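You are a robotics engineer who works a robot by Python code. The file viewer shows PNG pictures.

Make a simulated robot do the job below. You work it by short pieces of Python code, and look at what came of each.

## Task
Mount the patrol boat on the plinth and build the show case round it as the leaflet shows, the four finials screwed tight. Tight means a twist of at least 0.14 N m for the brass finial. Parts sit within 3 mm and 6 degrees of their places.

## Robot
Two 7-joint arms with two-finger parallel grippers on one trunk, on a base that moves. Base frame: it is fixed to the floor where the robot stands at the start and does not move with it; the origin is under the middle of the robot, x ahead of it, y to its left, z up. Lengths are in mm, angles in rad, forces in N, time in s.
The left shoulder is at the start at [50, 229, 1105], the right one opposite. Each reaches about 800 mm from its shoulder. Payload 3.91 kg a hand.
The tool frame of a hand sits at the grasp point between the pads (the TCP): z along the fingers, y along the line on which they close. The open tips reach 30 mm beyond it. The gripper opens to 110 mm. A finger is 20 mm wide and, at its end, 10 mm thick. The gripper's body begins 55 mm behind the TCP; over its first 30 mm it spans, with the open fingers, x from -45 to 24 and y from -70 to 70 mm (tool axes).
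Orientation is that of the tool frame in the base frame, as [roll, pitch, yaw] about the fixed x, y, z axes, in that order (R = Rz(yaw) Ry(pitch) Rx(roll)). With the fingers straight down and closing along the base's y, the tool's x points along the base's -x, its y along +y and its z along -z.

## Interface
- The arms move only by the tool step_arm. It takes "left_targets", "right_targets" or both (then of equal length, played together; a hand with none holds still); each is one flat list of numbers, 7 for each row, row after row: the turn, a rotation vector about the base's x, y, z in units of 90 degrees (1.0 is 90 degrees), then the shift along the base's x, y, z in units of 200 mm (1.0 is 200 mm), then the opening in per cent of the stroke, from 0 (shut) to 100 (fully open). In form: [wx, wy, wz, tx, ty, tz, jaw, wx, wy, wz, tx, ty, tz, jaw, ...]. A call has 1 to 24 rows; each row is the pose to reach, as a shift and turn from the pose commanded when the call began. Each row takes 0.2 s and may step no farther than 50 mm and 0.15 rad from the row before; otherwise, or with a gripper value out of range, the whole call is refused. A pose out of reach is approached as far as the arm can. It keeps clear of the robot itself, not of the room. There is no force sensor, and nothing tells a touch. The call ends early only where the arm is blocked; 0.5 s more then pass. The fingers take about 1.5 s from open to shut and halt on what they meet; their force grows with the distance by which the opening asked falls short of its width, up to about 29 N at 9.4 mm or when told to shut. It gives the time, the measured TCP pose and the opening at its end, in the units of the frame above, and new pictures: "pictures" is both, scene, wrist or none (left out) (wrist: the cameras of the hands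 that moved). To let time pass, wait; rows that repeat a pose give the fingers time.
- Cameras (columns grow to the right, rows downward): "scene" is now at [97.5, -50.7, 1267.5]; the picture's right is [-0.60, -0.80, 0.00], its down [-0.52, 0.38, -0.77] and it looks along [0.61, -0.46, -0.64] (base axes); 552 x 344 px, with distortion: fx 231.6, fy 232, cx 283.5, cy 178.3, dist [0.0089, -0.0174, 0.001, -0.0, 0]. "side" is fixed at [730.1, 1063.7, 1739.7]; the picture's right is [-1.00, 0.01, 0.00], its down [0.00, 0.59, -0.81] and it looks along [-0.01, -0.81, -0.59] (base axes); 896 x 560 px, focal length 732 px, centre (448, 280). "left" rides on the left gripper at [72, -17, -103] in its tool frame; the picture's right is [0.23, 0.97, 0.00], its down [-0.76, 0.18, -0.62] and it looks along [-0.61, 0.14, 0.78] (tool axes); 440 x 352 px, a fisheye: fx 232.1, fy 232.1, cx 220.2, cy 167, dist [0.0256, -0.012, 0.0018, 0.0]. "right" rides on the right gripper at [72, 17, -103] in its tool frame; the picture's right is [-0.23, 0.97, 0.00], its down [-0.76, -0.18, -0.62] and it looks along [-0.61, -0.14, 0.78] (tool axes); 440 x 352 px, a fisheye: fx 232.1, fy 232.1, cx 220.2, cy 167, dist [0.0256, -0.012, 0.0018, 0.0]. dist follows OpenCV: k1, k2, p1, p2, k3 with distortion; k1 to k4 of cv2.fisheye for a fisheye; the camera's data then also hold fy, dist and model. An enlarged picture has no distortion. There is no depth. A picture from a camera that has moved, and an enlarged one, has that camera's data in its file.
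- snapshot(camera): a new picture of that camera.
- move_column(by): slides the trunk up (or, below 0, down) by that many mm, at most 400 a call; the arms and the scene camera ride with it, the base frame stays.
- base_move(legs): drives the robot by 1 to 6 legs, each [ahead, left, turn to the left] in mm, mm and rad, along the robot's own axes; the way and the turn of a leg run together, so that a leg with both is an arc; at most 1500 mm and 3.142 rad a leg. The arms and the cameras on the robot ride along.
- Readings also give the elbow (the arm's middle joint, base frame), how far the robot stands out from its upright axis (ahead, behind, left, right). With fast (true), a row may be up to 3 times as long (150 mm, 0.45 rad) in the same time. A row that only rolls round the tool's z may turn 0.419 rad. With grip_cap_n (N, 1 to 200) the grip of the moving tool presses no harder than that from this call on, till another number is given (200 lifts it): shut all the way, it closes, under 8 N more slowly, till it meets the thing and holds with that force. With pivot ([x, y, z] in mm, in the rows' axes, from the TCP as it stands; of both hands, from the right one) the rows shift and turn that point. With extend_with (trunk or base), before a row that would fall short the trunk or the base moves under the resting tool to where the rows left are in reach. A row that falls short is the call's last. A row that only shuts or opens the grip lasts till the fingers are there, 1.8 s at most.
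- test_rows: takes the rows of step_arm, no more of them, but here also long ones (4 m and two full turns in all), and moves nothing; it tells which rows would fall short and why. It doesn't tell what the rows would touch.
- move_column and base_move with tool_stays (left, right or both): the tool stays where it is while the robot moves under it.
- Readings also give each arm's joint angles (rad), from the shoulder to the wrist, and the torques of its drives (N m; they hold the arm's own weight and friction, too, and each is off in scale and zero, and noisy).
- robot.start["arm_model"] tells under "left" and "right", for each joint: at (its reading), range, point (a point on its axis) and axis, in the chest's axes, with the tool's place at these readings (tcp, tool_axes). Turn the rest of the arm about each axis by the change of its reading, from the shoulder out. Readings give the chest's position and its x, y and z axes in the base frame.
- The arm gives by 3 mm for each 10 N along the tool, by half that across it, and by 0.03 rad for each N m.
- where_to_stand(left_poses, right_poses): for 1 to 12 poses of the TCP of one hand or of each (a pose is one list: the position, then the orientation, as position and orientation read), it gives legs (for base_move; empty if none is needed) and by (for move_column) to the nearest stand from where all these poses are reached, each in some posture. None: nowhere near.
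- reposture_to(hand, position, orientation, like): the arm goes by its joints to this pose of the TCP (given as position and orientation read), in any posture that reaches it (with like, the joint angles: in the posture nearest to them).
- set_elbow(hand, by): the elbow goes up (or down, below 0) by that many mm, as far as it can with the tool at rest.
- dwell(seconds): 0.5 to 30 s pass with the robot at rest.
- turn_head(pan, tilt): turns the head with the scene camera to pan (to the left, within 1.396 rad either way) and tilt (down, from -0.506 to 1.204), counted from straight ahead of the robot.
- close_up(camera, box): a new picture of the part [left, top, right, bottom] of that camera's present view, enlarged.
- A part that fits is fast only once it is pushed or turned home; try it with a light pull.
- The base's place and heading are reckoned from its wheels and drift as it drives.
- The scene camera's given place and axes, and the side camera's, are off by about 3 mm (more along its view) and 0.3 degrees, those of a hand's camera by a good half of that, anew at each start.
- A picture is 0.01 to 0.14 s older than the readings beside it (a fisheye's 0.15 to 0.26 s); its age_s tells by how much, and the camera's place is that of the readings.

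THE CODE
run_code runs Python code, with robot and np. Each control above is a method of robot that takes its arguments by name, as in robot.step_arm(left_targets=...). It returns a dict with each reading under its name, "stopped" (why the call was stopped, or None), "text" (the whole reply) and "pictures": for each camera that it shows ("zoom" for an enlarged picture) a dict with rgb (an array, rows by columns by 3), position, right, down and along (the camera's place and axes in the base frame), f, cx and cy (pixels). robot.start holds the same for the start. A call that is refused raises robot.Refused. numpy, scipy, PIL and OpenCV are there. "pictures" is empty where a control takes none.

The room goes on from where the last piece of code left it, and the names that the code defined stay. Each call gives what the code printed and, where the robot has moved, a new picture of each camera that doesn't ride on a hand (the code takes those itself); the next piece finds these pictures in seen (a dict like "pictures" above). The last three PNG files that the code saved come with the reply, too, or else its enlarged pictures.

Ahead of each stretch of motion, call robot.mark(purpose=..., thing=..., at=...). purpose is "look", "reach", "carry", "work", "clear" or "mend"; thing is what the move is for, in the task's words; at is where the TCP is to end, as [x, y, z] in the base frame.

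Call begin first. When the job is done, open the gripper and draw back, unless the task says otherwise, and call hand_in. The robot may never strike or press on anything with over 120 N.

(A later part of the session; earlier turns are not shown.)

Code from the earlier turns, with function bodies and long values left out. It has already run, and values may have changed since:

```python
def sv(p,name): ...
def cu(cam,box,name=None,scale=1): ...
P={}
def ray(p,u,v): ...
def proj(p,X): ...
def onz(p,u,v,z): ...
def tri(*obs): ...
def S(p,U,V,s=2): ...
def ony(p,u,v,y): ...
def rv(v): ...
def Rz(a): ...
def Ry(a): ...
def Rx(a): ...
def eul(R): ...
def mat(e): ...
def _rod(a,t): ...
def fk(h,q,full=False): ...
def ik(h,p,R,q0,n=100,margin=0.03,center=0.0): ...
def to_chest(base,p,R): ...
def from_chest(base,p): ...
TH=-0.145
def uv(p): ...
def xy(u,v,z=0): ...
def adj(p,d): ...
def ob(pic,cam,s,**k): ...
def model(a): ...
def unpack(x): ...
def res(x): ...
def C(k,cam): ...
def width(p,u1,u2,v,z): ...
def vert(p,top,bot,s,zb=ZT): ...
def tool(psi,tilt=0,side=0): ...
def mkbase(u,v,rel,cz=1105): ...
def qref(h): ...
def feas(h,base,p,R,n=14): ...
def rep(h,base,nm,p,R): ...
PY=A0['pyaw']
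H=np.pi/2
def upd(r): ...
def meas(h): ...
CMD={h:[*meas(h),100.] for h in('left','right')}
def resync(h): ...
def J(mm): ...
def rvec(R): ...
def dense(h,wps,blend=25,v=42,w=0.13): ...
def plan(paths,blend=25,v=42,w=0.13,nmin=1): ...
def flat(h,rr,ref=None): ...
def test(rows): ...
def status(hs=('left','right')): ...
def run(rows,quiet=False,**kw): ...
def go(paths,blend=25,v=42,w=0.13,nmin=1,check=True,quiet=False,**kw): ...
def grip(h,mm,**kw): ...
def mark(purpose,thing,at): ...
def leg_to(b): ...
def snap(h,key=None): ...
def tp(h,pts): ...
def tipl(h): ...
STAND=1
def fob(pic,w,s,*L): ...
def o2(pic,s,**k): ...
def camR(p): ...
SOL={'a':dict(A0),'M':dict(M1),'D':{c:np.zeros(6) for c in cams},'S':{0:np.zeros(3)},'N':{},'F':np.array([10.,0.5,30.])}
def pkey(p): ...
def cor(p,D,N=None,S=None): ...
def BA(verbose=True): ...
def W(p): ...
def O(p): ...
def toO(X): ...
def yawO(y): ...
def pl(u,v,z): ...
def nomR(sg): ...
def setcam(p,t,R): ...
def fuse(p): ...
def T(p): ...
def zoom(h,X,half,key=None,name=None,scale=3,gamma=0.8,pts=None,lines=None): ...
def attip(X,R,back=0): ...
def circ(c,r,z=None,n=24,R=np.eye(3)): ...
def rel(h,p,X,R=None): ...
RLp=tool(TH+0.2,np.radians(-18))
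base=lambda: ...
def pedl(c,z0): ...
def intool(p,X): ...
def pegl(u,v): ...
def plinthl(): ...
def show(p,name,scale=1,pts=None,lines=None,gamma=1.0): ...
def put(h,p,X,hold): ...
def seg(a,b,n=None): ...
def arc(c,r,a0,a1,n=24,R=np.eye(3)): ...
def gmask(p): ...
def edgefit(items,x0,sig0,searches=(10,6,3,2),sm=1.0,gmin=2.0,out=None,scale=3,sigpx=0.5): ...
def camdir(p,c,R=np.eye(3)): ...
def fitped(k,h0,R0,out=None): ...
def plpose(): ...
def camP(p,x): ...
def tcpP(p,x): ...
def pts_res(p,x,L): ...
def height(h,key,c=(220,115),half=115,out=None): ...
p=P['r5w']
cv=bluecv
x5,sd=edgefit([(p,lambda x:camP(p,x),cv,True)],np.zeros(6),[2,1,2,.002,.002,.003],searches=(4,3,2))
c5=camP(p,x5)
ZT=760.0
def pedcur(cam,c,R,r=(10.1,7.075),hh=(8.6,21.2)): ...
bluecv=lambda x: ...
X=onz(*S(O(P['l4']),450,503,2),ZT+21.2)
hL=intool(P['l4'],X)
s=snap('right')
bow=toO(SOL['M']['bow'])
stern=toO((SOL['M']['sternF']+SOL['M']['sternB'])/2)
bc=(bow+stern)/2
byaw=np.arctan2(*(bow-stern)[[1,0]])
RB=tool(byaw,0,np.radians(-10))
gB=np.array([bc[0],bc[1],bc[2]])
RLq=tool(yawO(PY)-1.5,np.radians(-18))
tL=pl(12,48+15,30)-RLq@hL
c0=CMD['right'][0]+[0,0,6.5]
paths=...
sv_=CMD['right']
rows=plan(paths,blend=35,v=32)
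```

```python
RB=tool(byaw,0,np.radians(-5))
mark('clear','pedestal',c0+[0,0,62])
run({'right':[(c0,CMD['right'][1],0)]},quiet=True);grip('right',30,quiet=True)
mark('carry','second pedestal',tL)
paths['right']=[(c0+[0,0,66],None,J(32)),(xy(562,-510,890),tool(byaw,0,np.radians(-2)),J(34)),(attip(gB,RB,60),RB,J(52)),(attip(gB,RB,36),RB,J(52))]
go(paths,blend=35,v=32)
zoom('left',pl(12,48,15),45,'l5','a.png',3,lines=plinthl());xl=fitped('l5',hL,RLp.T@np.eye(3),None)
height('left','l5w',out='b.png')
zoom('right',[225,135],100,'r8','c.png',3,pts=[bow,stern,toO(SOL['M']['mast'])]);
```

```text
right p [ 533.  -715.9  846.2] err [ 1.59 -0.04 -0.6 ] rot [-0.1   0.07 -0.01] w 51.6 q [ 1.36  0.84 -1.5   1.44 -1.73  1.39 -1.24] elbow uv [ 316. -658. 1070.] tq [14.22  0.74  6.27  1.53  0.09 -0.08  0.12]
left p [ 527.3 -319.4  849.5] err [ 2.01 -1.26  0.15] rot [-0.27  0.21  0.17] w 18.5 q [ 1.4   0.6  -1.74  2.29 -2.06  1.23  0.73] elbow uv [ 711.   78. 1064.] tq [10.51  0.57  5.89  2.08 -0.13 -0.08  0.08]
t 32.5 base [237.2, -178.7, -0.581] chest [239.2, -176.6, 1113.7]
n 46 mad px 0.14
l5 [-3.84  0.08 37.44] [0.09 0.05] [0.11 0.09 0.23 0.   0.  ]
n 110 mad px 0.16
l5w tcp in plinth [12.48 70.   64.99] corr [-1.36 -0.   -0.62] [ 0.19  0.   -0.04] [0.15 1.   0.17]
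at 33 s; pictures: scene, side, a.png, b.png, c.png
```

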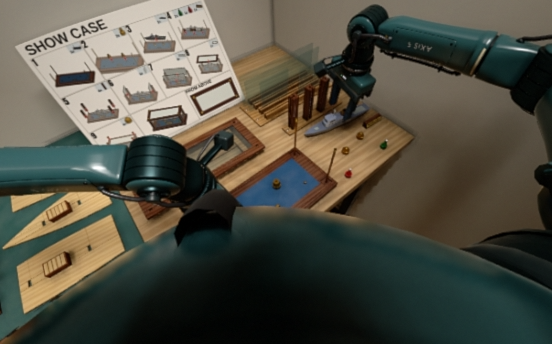

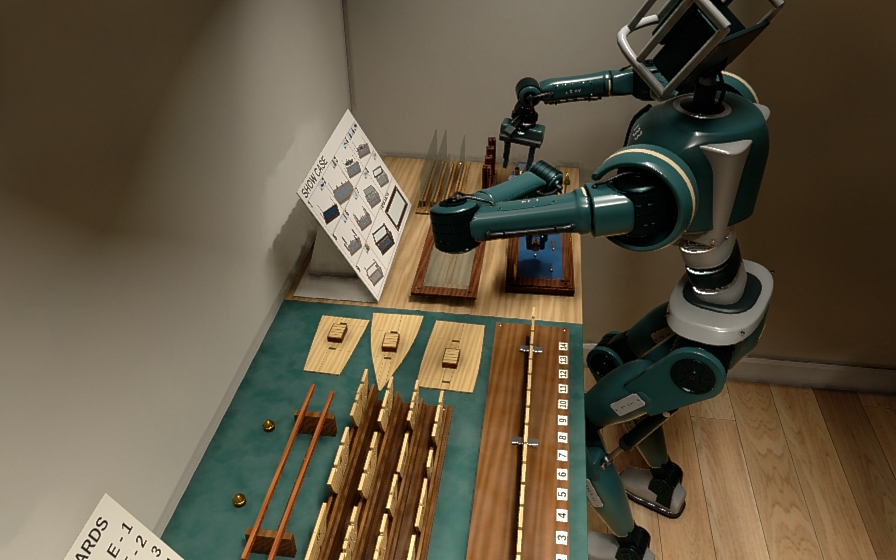

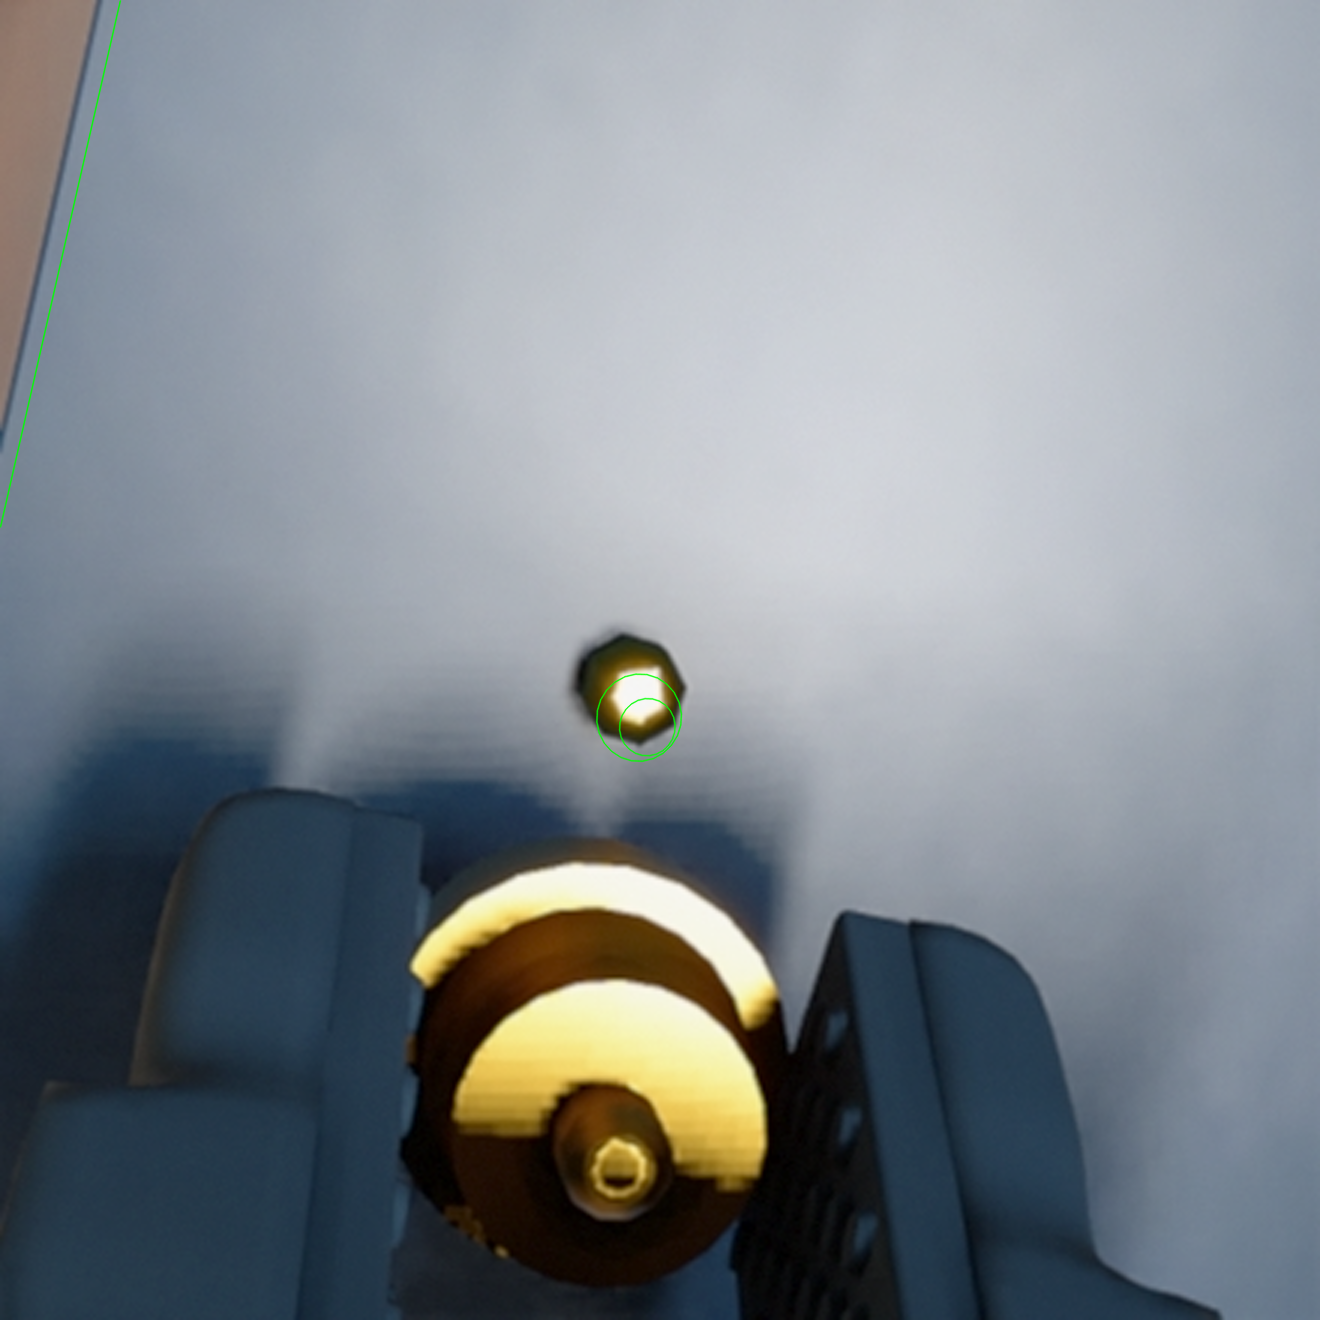

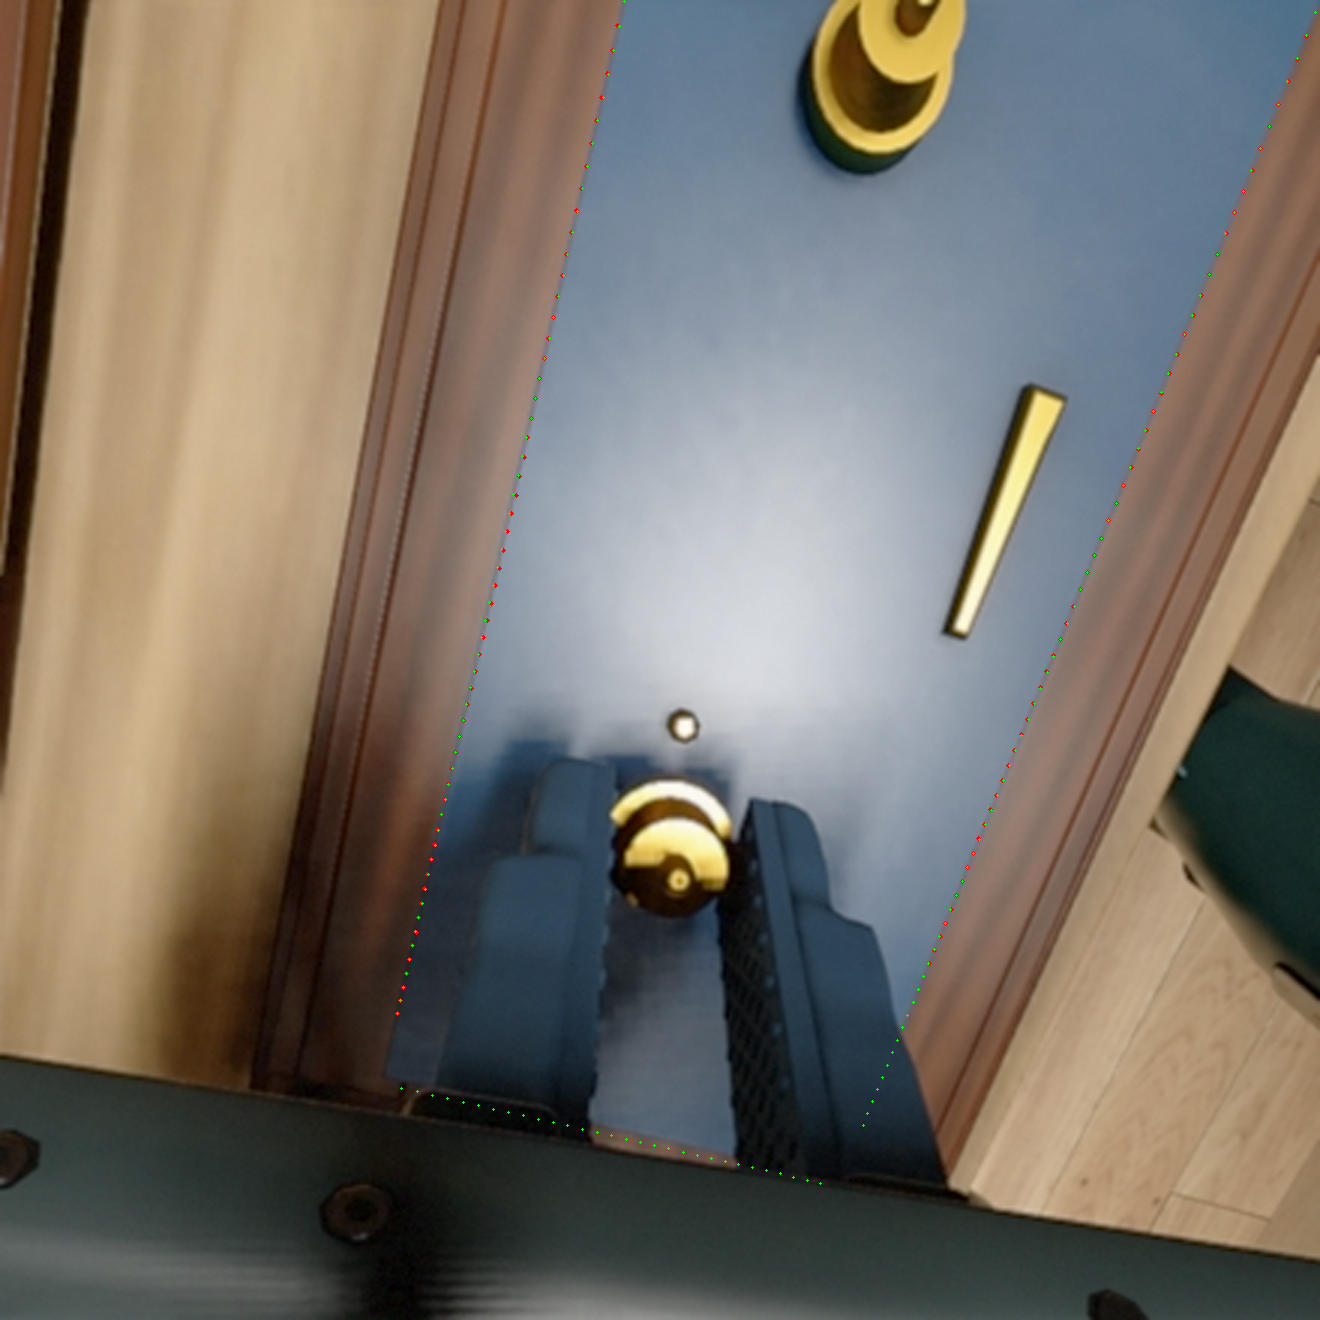

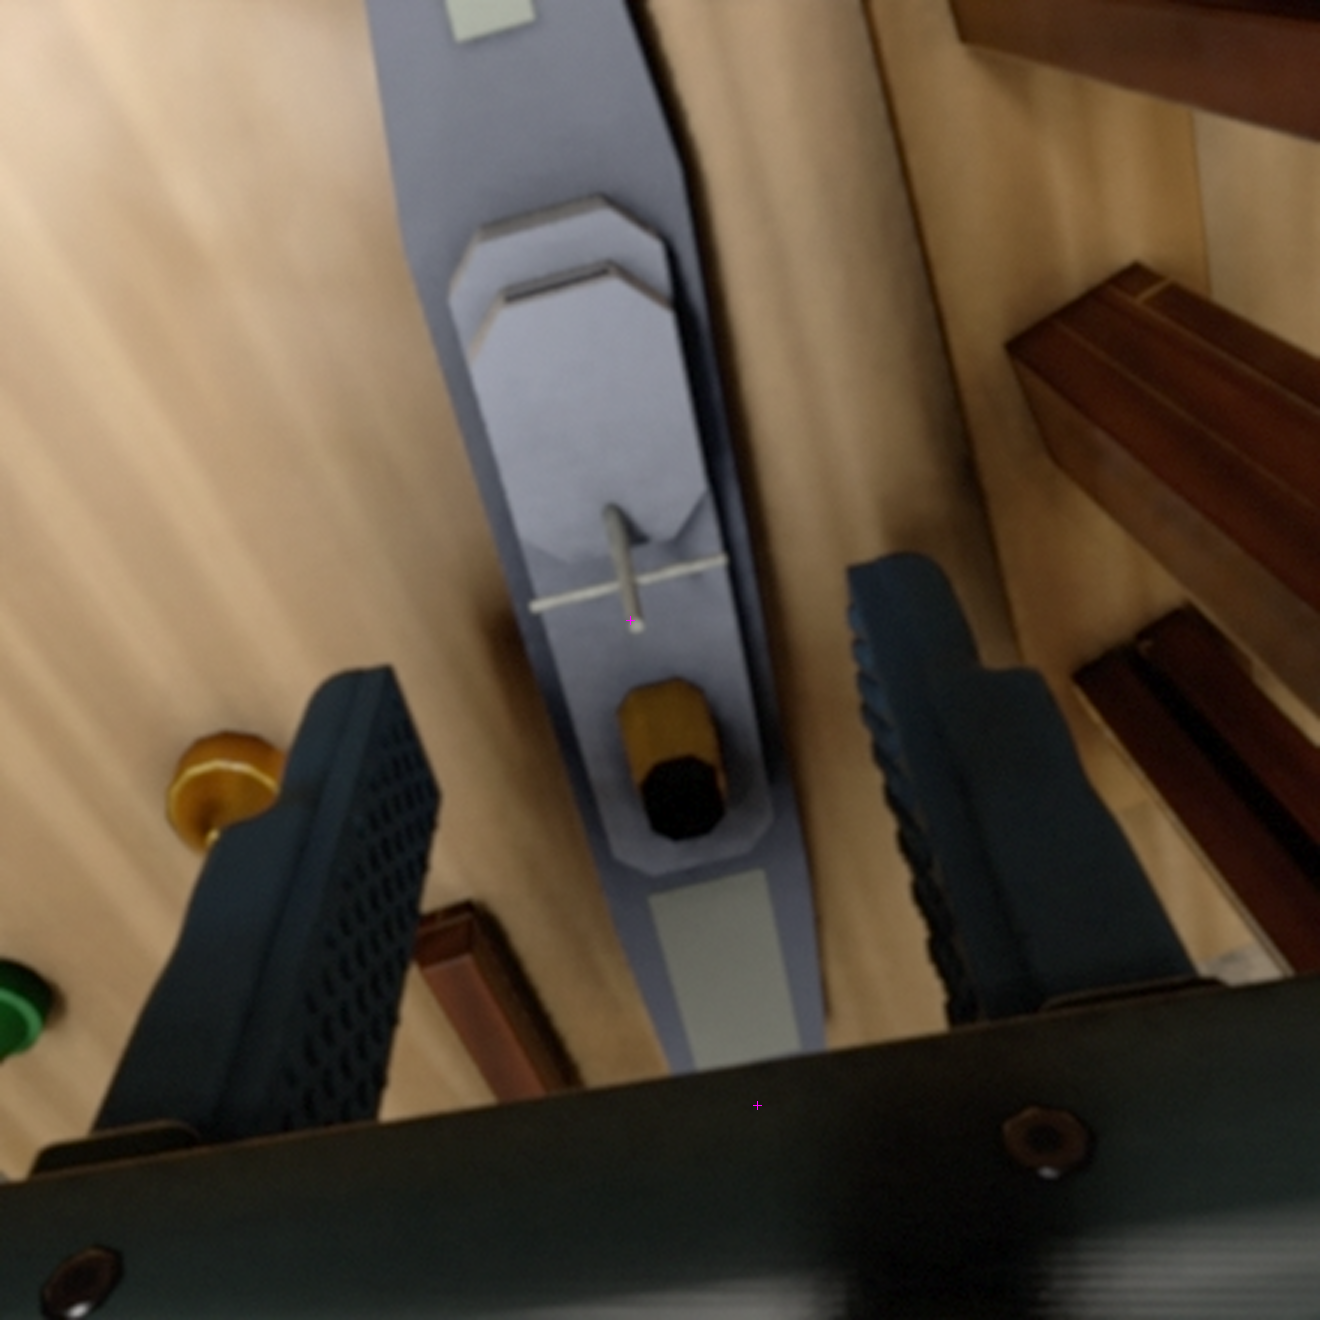

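```python
def putP(pw,X,hold):
    t,R=tcpP(pw,pw['x']);return pw['cmd'][0]+plpose()[1]@(np.array(X,float)-(t+R@hold))
pw=P['l5w'];cam=camP(P['l5'],pw['x'])
X=onz(*S(cam,631,688,3),2);print(X,onz(*S(cam,638,694,3),5.5));X[2]=0
hL=(hL+xl[:3])/2
c=putP(pw,X,hL);print(c-CMD['left'][0])
mark('carry','second pedestal',c)
go({'left':[(c+[0,0,12],None,None,10),(c+[0,0,-4],None,None,3.5)]},blend=4)
zoom('left',pl(12,48,12),45,'l6');x=fitped('l6',hL,RLp.T,'a.png');t,R=height('left','l6w',out='b.png');print('pedestal base in plinth',t+R@x[:3])
```

```text
[11.88 46.54  2.  ] [11.82 46.5   5.5 ]
[ -2.77 -15.05 -28.67]
left p [ 523.6 -334.8  819.3] err [ 1.08 -1.61  2.62] rot [-0.33  0.1   0.15] w 18.5 q [ 1.36  0.54 -1.79  2.21 -2.13  1.18  0.75] elbow uv [ 709.   62. 1049.] tq [ 8.79  0.11  4.09  1.94 -0.24 -0.02  0.03]
t 34.4 base [237.2, -178.7, -0.581] chest [239.4, -177.5, 1111.5]
n 43 mad px 0.12
l6 [-3.8  -0.14 37.34] [ 0.57 -0.01] [0.1  0.09 0.21 0.   0.  ]
n 93 mad px 0.18
l6w tcp in plinth [11.18 54.72 35.31] corr [-1.19 -0.    0.04] [ 0.15  0.   -0.07] [0.1  1.   0.14]
pedestal base in plinth [11.87 46.71 -1.36]
at 34 s; pictures: scene, side, a.png, b.png
```

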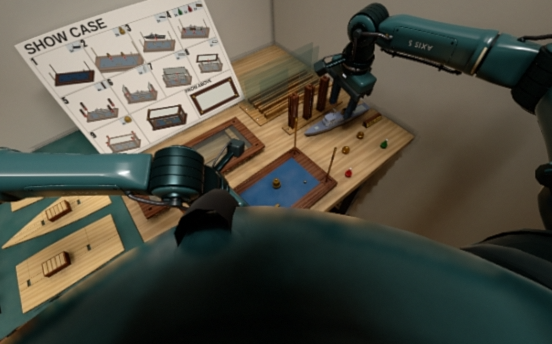

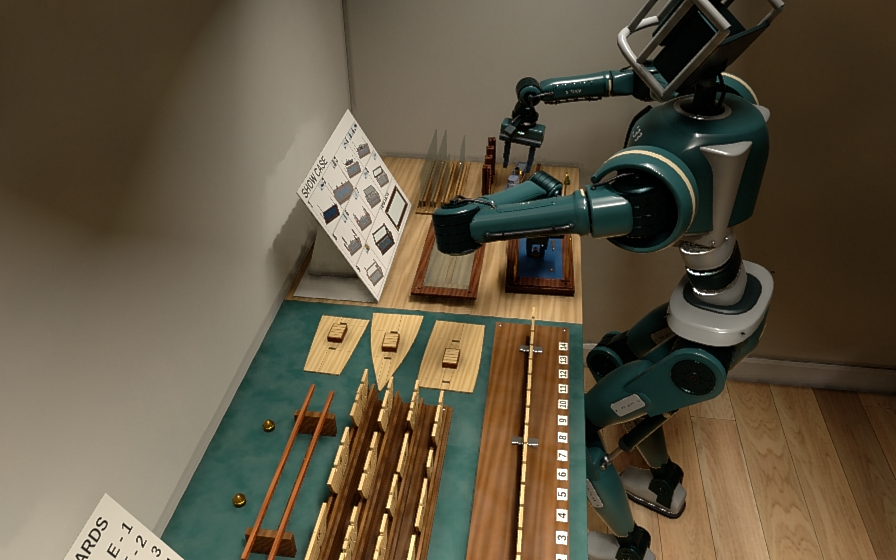

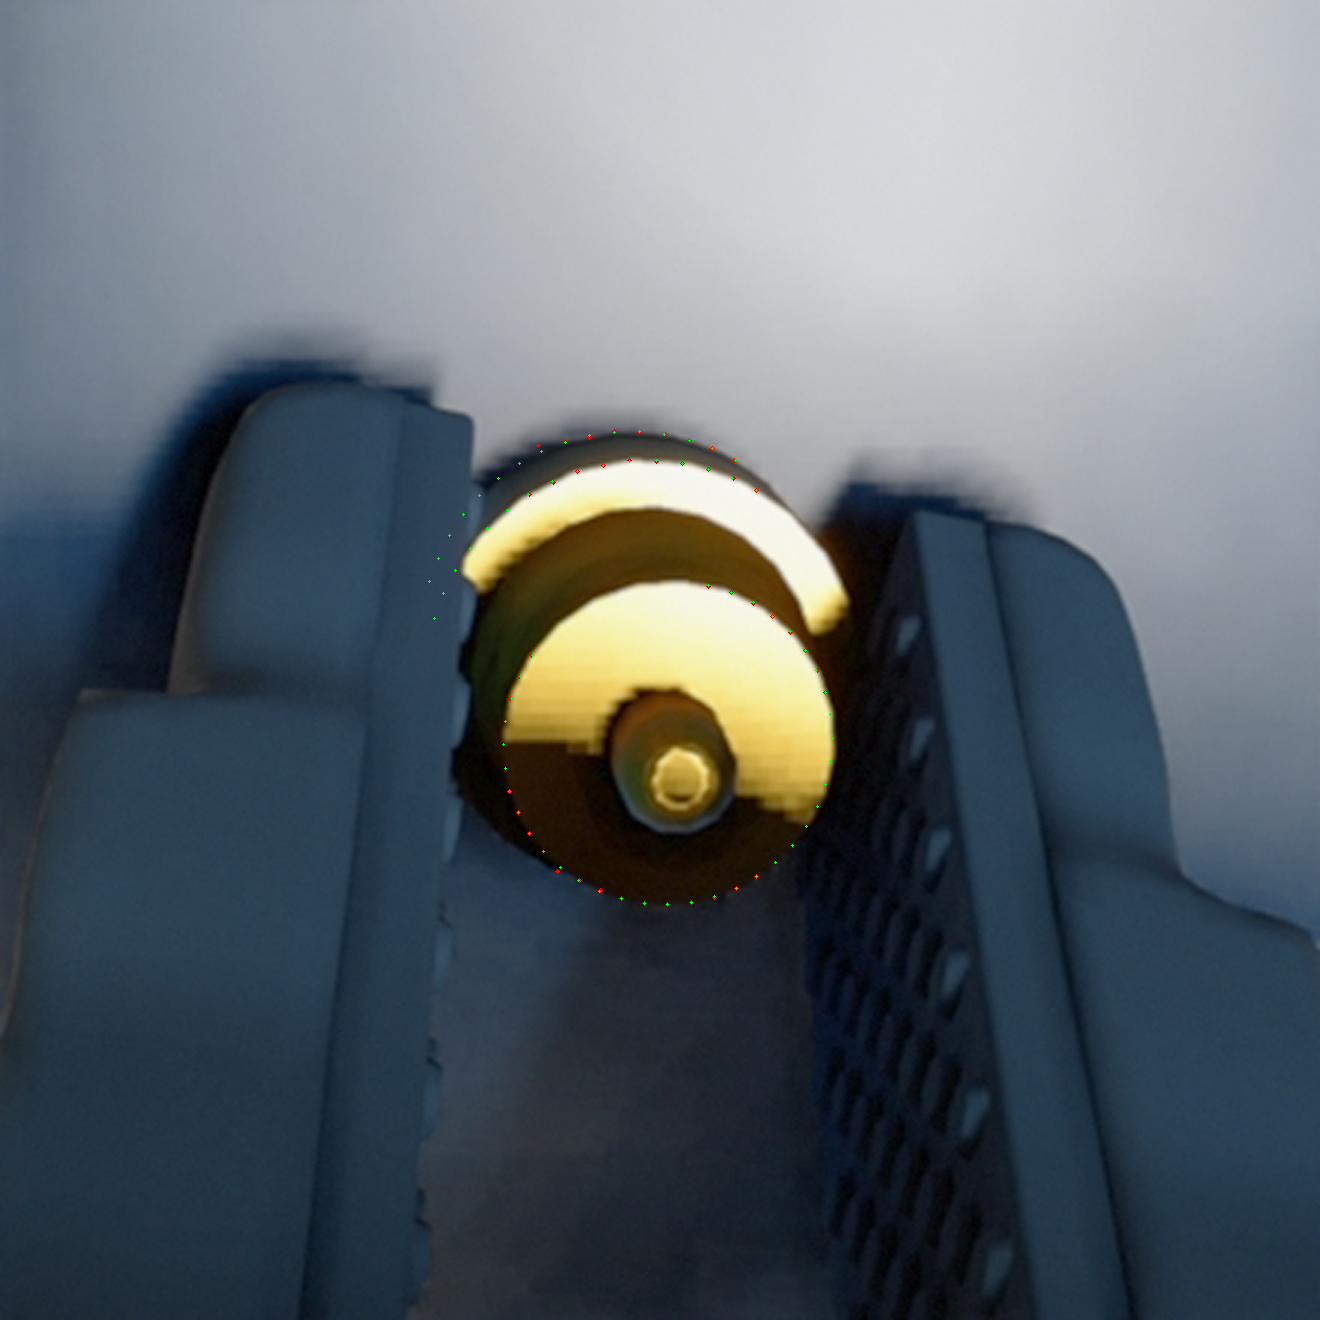

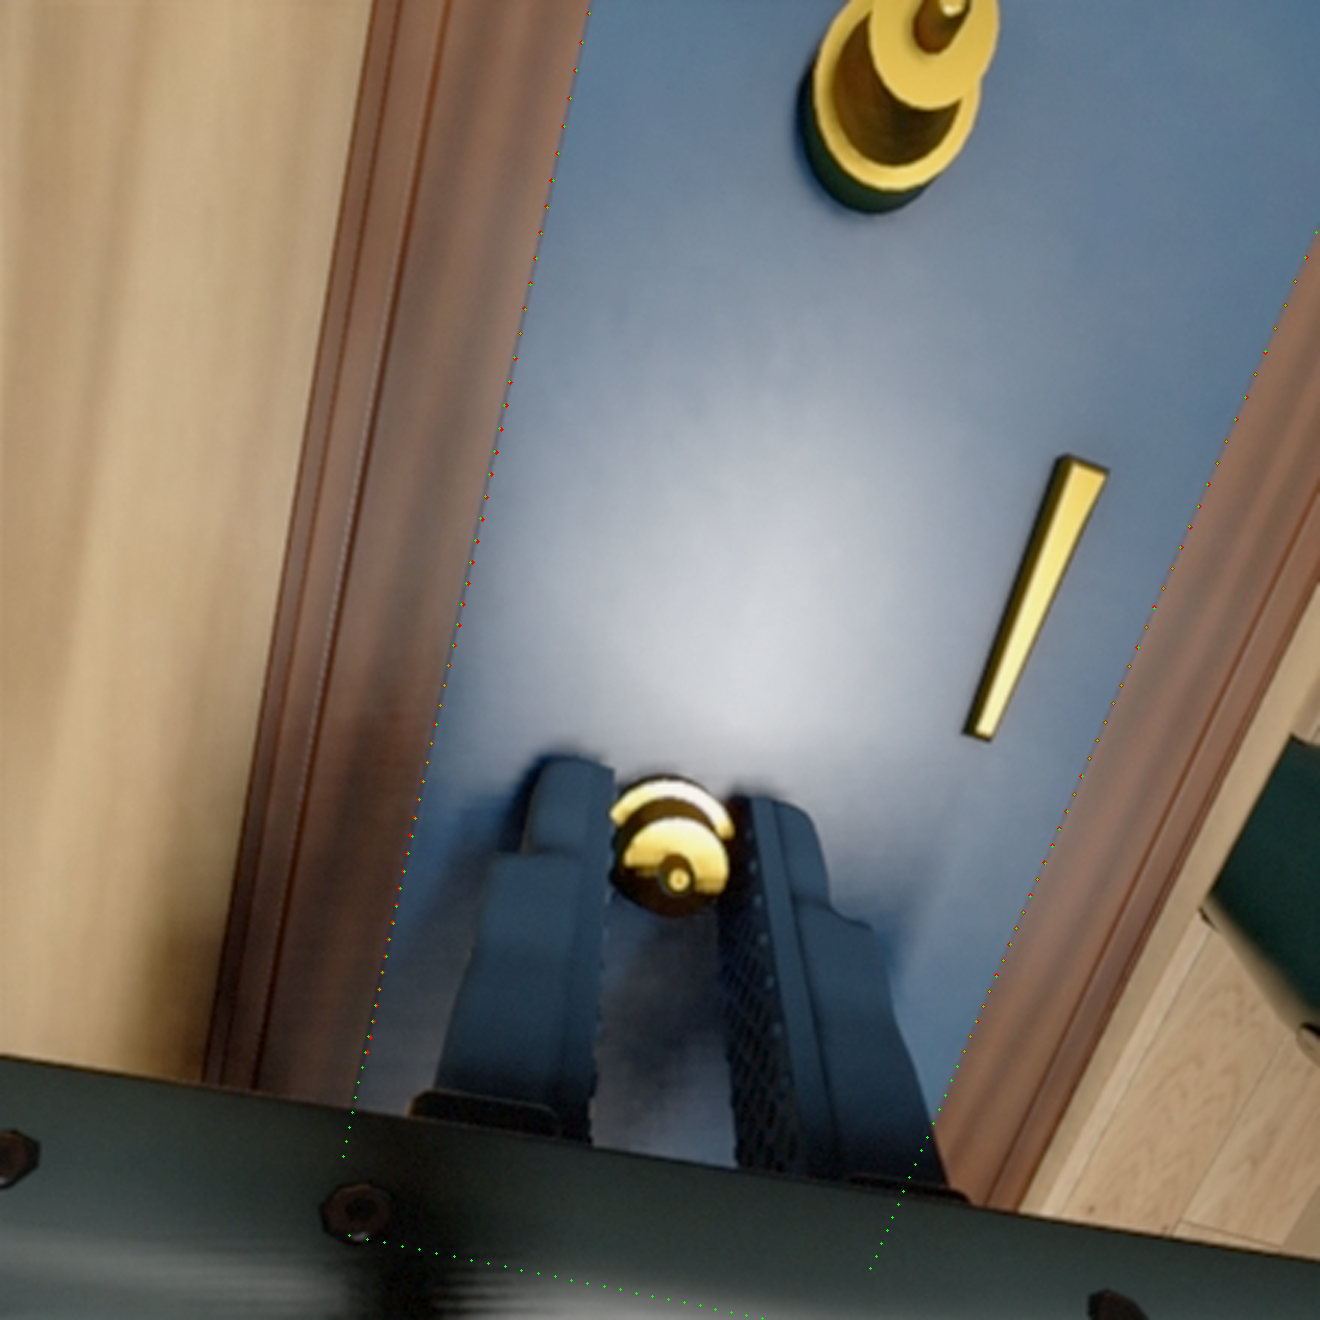

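```python
p8=P['r8'];c8=O(p8)
for n,q,z in(('mast',(637,626),827.5),('deck kink P',(398,222),781),('deck kink S',(680,162),781),('edge P',(520,590),781),('edge S',(748,530),781),('aft P',(668,1068),781),('aft S',(822,1040),781)):
    X=onz(*S(c8,*q,3),z);print(n,Rz(-byaw)@(X-bc))
```

```text
mast [13.62 -0.43 46.45]
deck kink P [49.07 16.25 -0.05]
deck kink S [ 47.15 -17.69  -0.05]
edge P [ 0.55 15.12 -0.05]
edge S [  0.76 -17.93  -0.05]
aft P [-99.34  14.67  -0.05]
aft S [-101.14  -14.73   -0.05]
at 34 s; pictures: none, as the robot has not moved
```

```python
c=CMD['left'][0];RL_=CMD['left'][1]
mark('work','second pedestal',c)
run({'left':[(c+[0,0,-2],RL_,0),(c+[0,0,-3],RL_,0),(c+[0,0,1],RL_,0),(c+[0,0,3],RL_,0)]},quiet=True)
mark('clear','second pedestal',xy(700,120,1000))
grip('left',30,quiet=True)
gB=bc+Rz(byaw)@np.array([0,-0.8,0]);gB[2]=772
c=CMD['left'][0]
mark('reach','patrol boat',attip(gB,RB))
go({'left':[(c+[0,4,140],None,J(33)),(xy(690,-90,990),tool(TH-1.2,np.radians(-10)),J(40)),(xy(740,130,1000),tool(TH-0.7),J(40))],'right':[(rel('right',p8,attip(gB,RB)),RB,J(46))]},blend=50,v=38)
zoom('right',[225,135],100,'r9','a.png',2)
grip('right',0)
zoom('right',[225,120],120,'r10','b.png',3);
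```

```text
left p [753.6  22.5 998.8] err [ 2.58  0.79 -1.2 ] rot [-0.02 -0.06  0.11] w 39.4 q [ 1.65  1.66 -1.38  2.04 -1.46  1.81  0.13] elbow uv [ 531.  328. 1114.] tq [ 4.2  -1.05  5.9   0.08 -0.13  0.19  0.05]
right p [ 535.4 -717.5  802.9] err [ 1.3  -0.31  0.63] rot [ 0.12  0.   -0.13] w 46.0 q [ 1.31  0.8  -1.55  1.37 -1.74  1.29 -1.26] elbow uv [ 325. -652. 1056.] tq [14.24  1.1   6.25  1.37  0.07 -0.06  0.11]
t 39.8 base [237.2, -178.7, -0.581] chest [240.0, -177.0, 1110.9]
right p [ 535.4 -717.4  802.9] err [ 1.3  -0.21  0.63] rot [ 0.12  0.   -0.13] w 32.6 q [ 1.31  0.8  -1.55  1.37 -1.74  1.29 -1.26] elbow uv [ 325. -652. 1056.] tq [14.44  1.09  6.04  1.35  0.1  -0.15  0.11]
t 40.6 base [237.2, -178.7, -0.581] chest [240.0, -177.0, 1110.9]
at 41 s; pictures: scene, side, a.png, b.png
```

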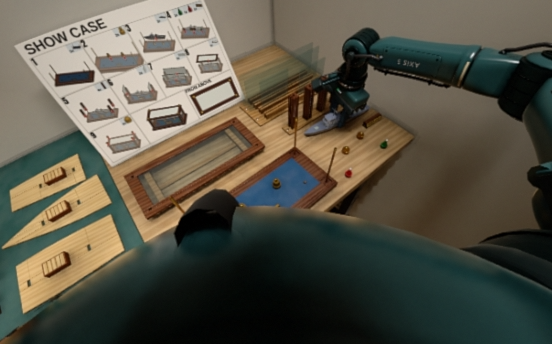

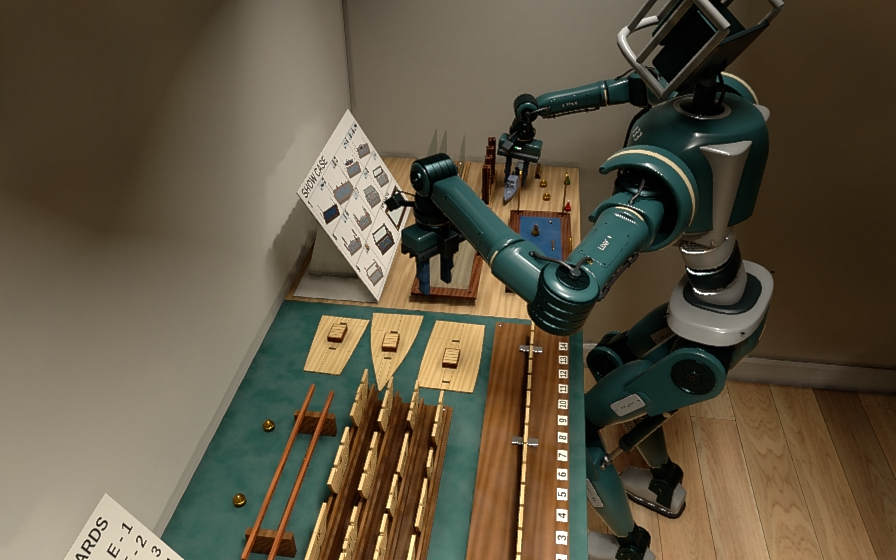

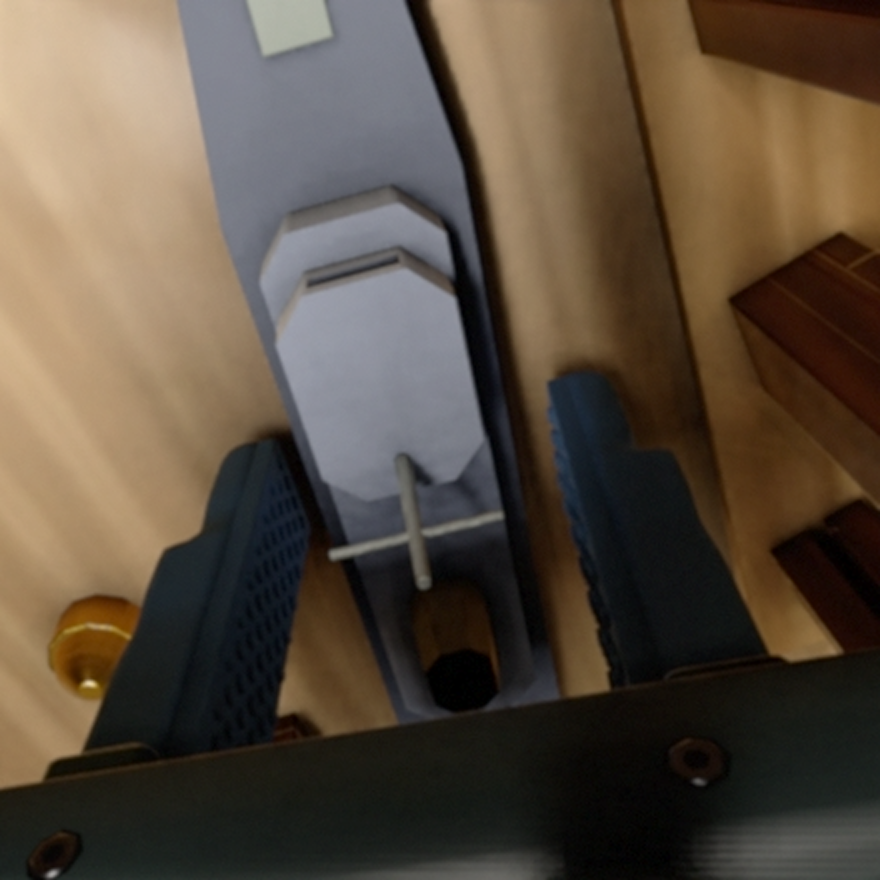

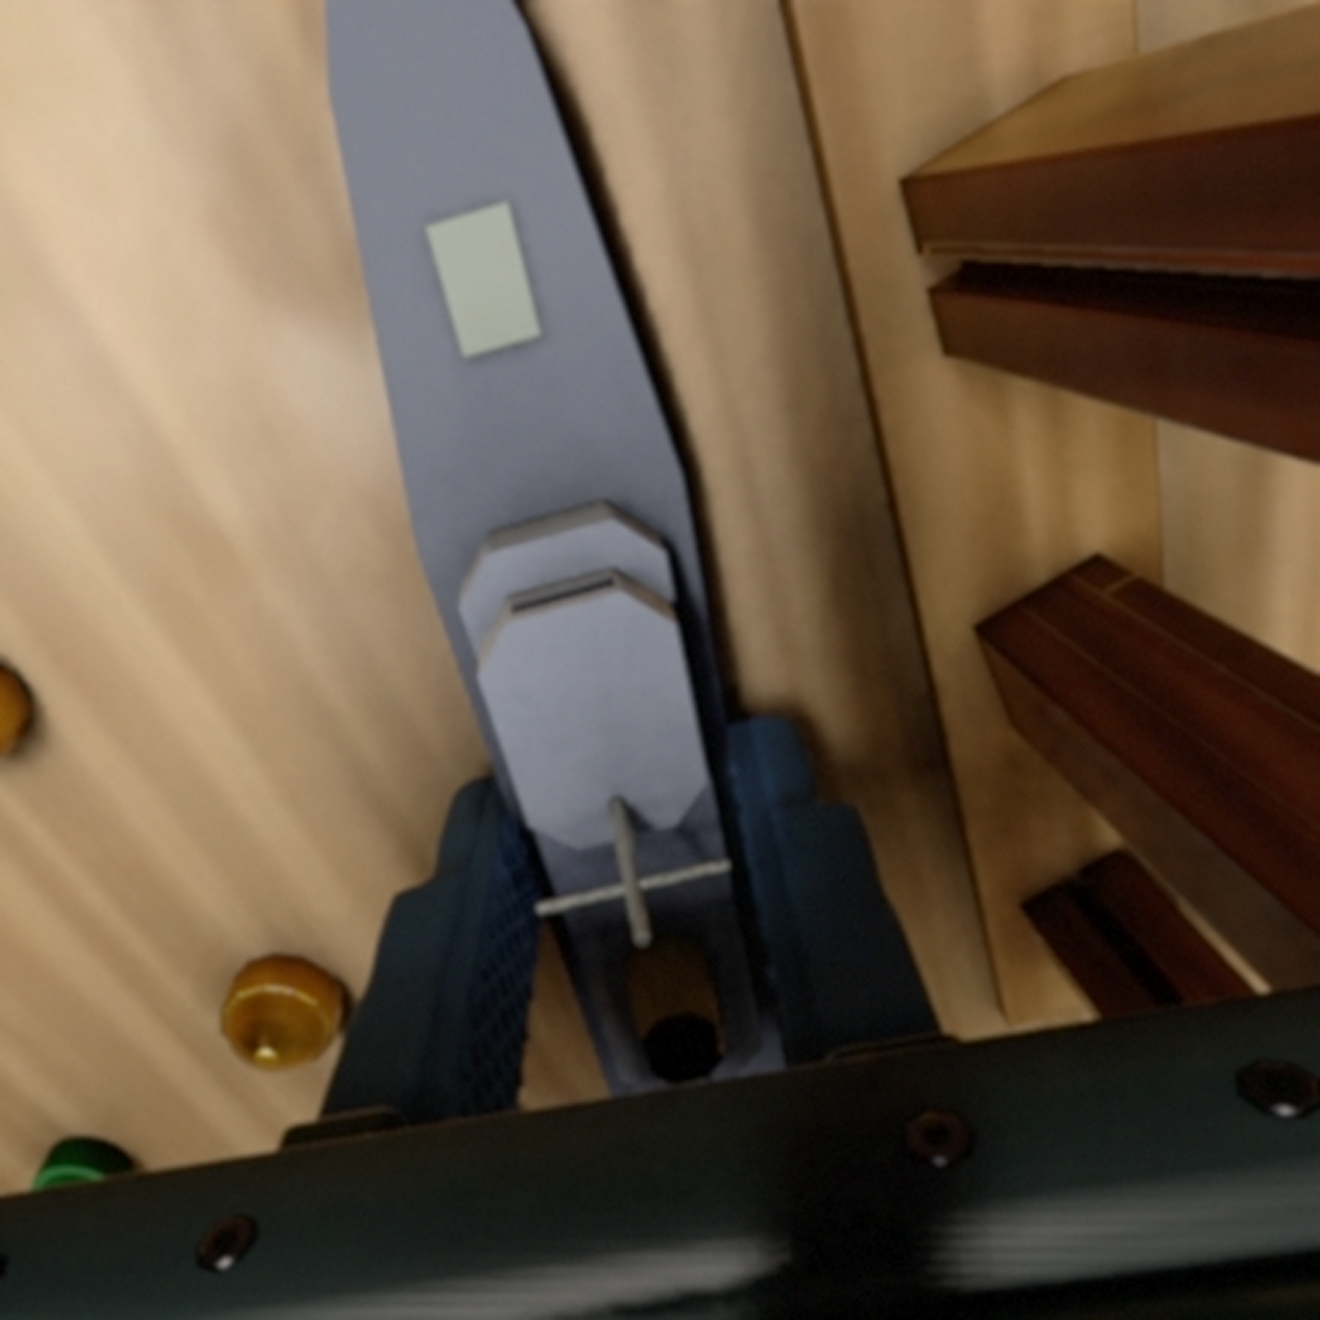

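```python
CMD['left'][0]=CMD['left'][0]+[1.3,-0.5,-0.6];CMD['right'][0]=CMD['right'][0]+[0.7,-0.4,0.4]
P['lf3']=cu('scene',[132,22,182,54]);show(P['lf3'],'a.png',2.5)
P['lf5']=cu('scene',[75,92,130,127]);show(P['lf5'],'b.png',2.5)
P['lf4']=cu('scene',[170,15,215,44]);show(P['lf4'],'c.png',2.5)
```

```text
at 41 s; pictures: a.png, b.png, c.png
```

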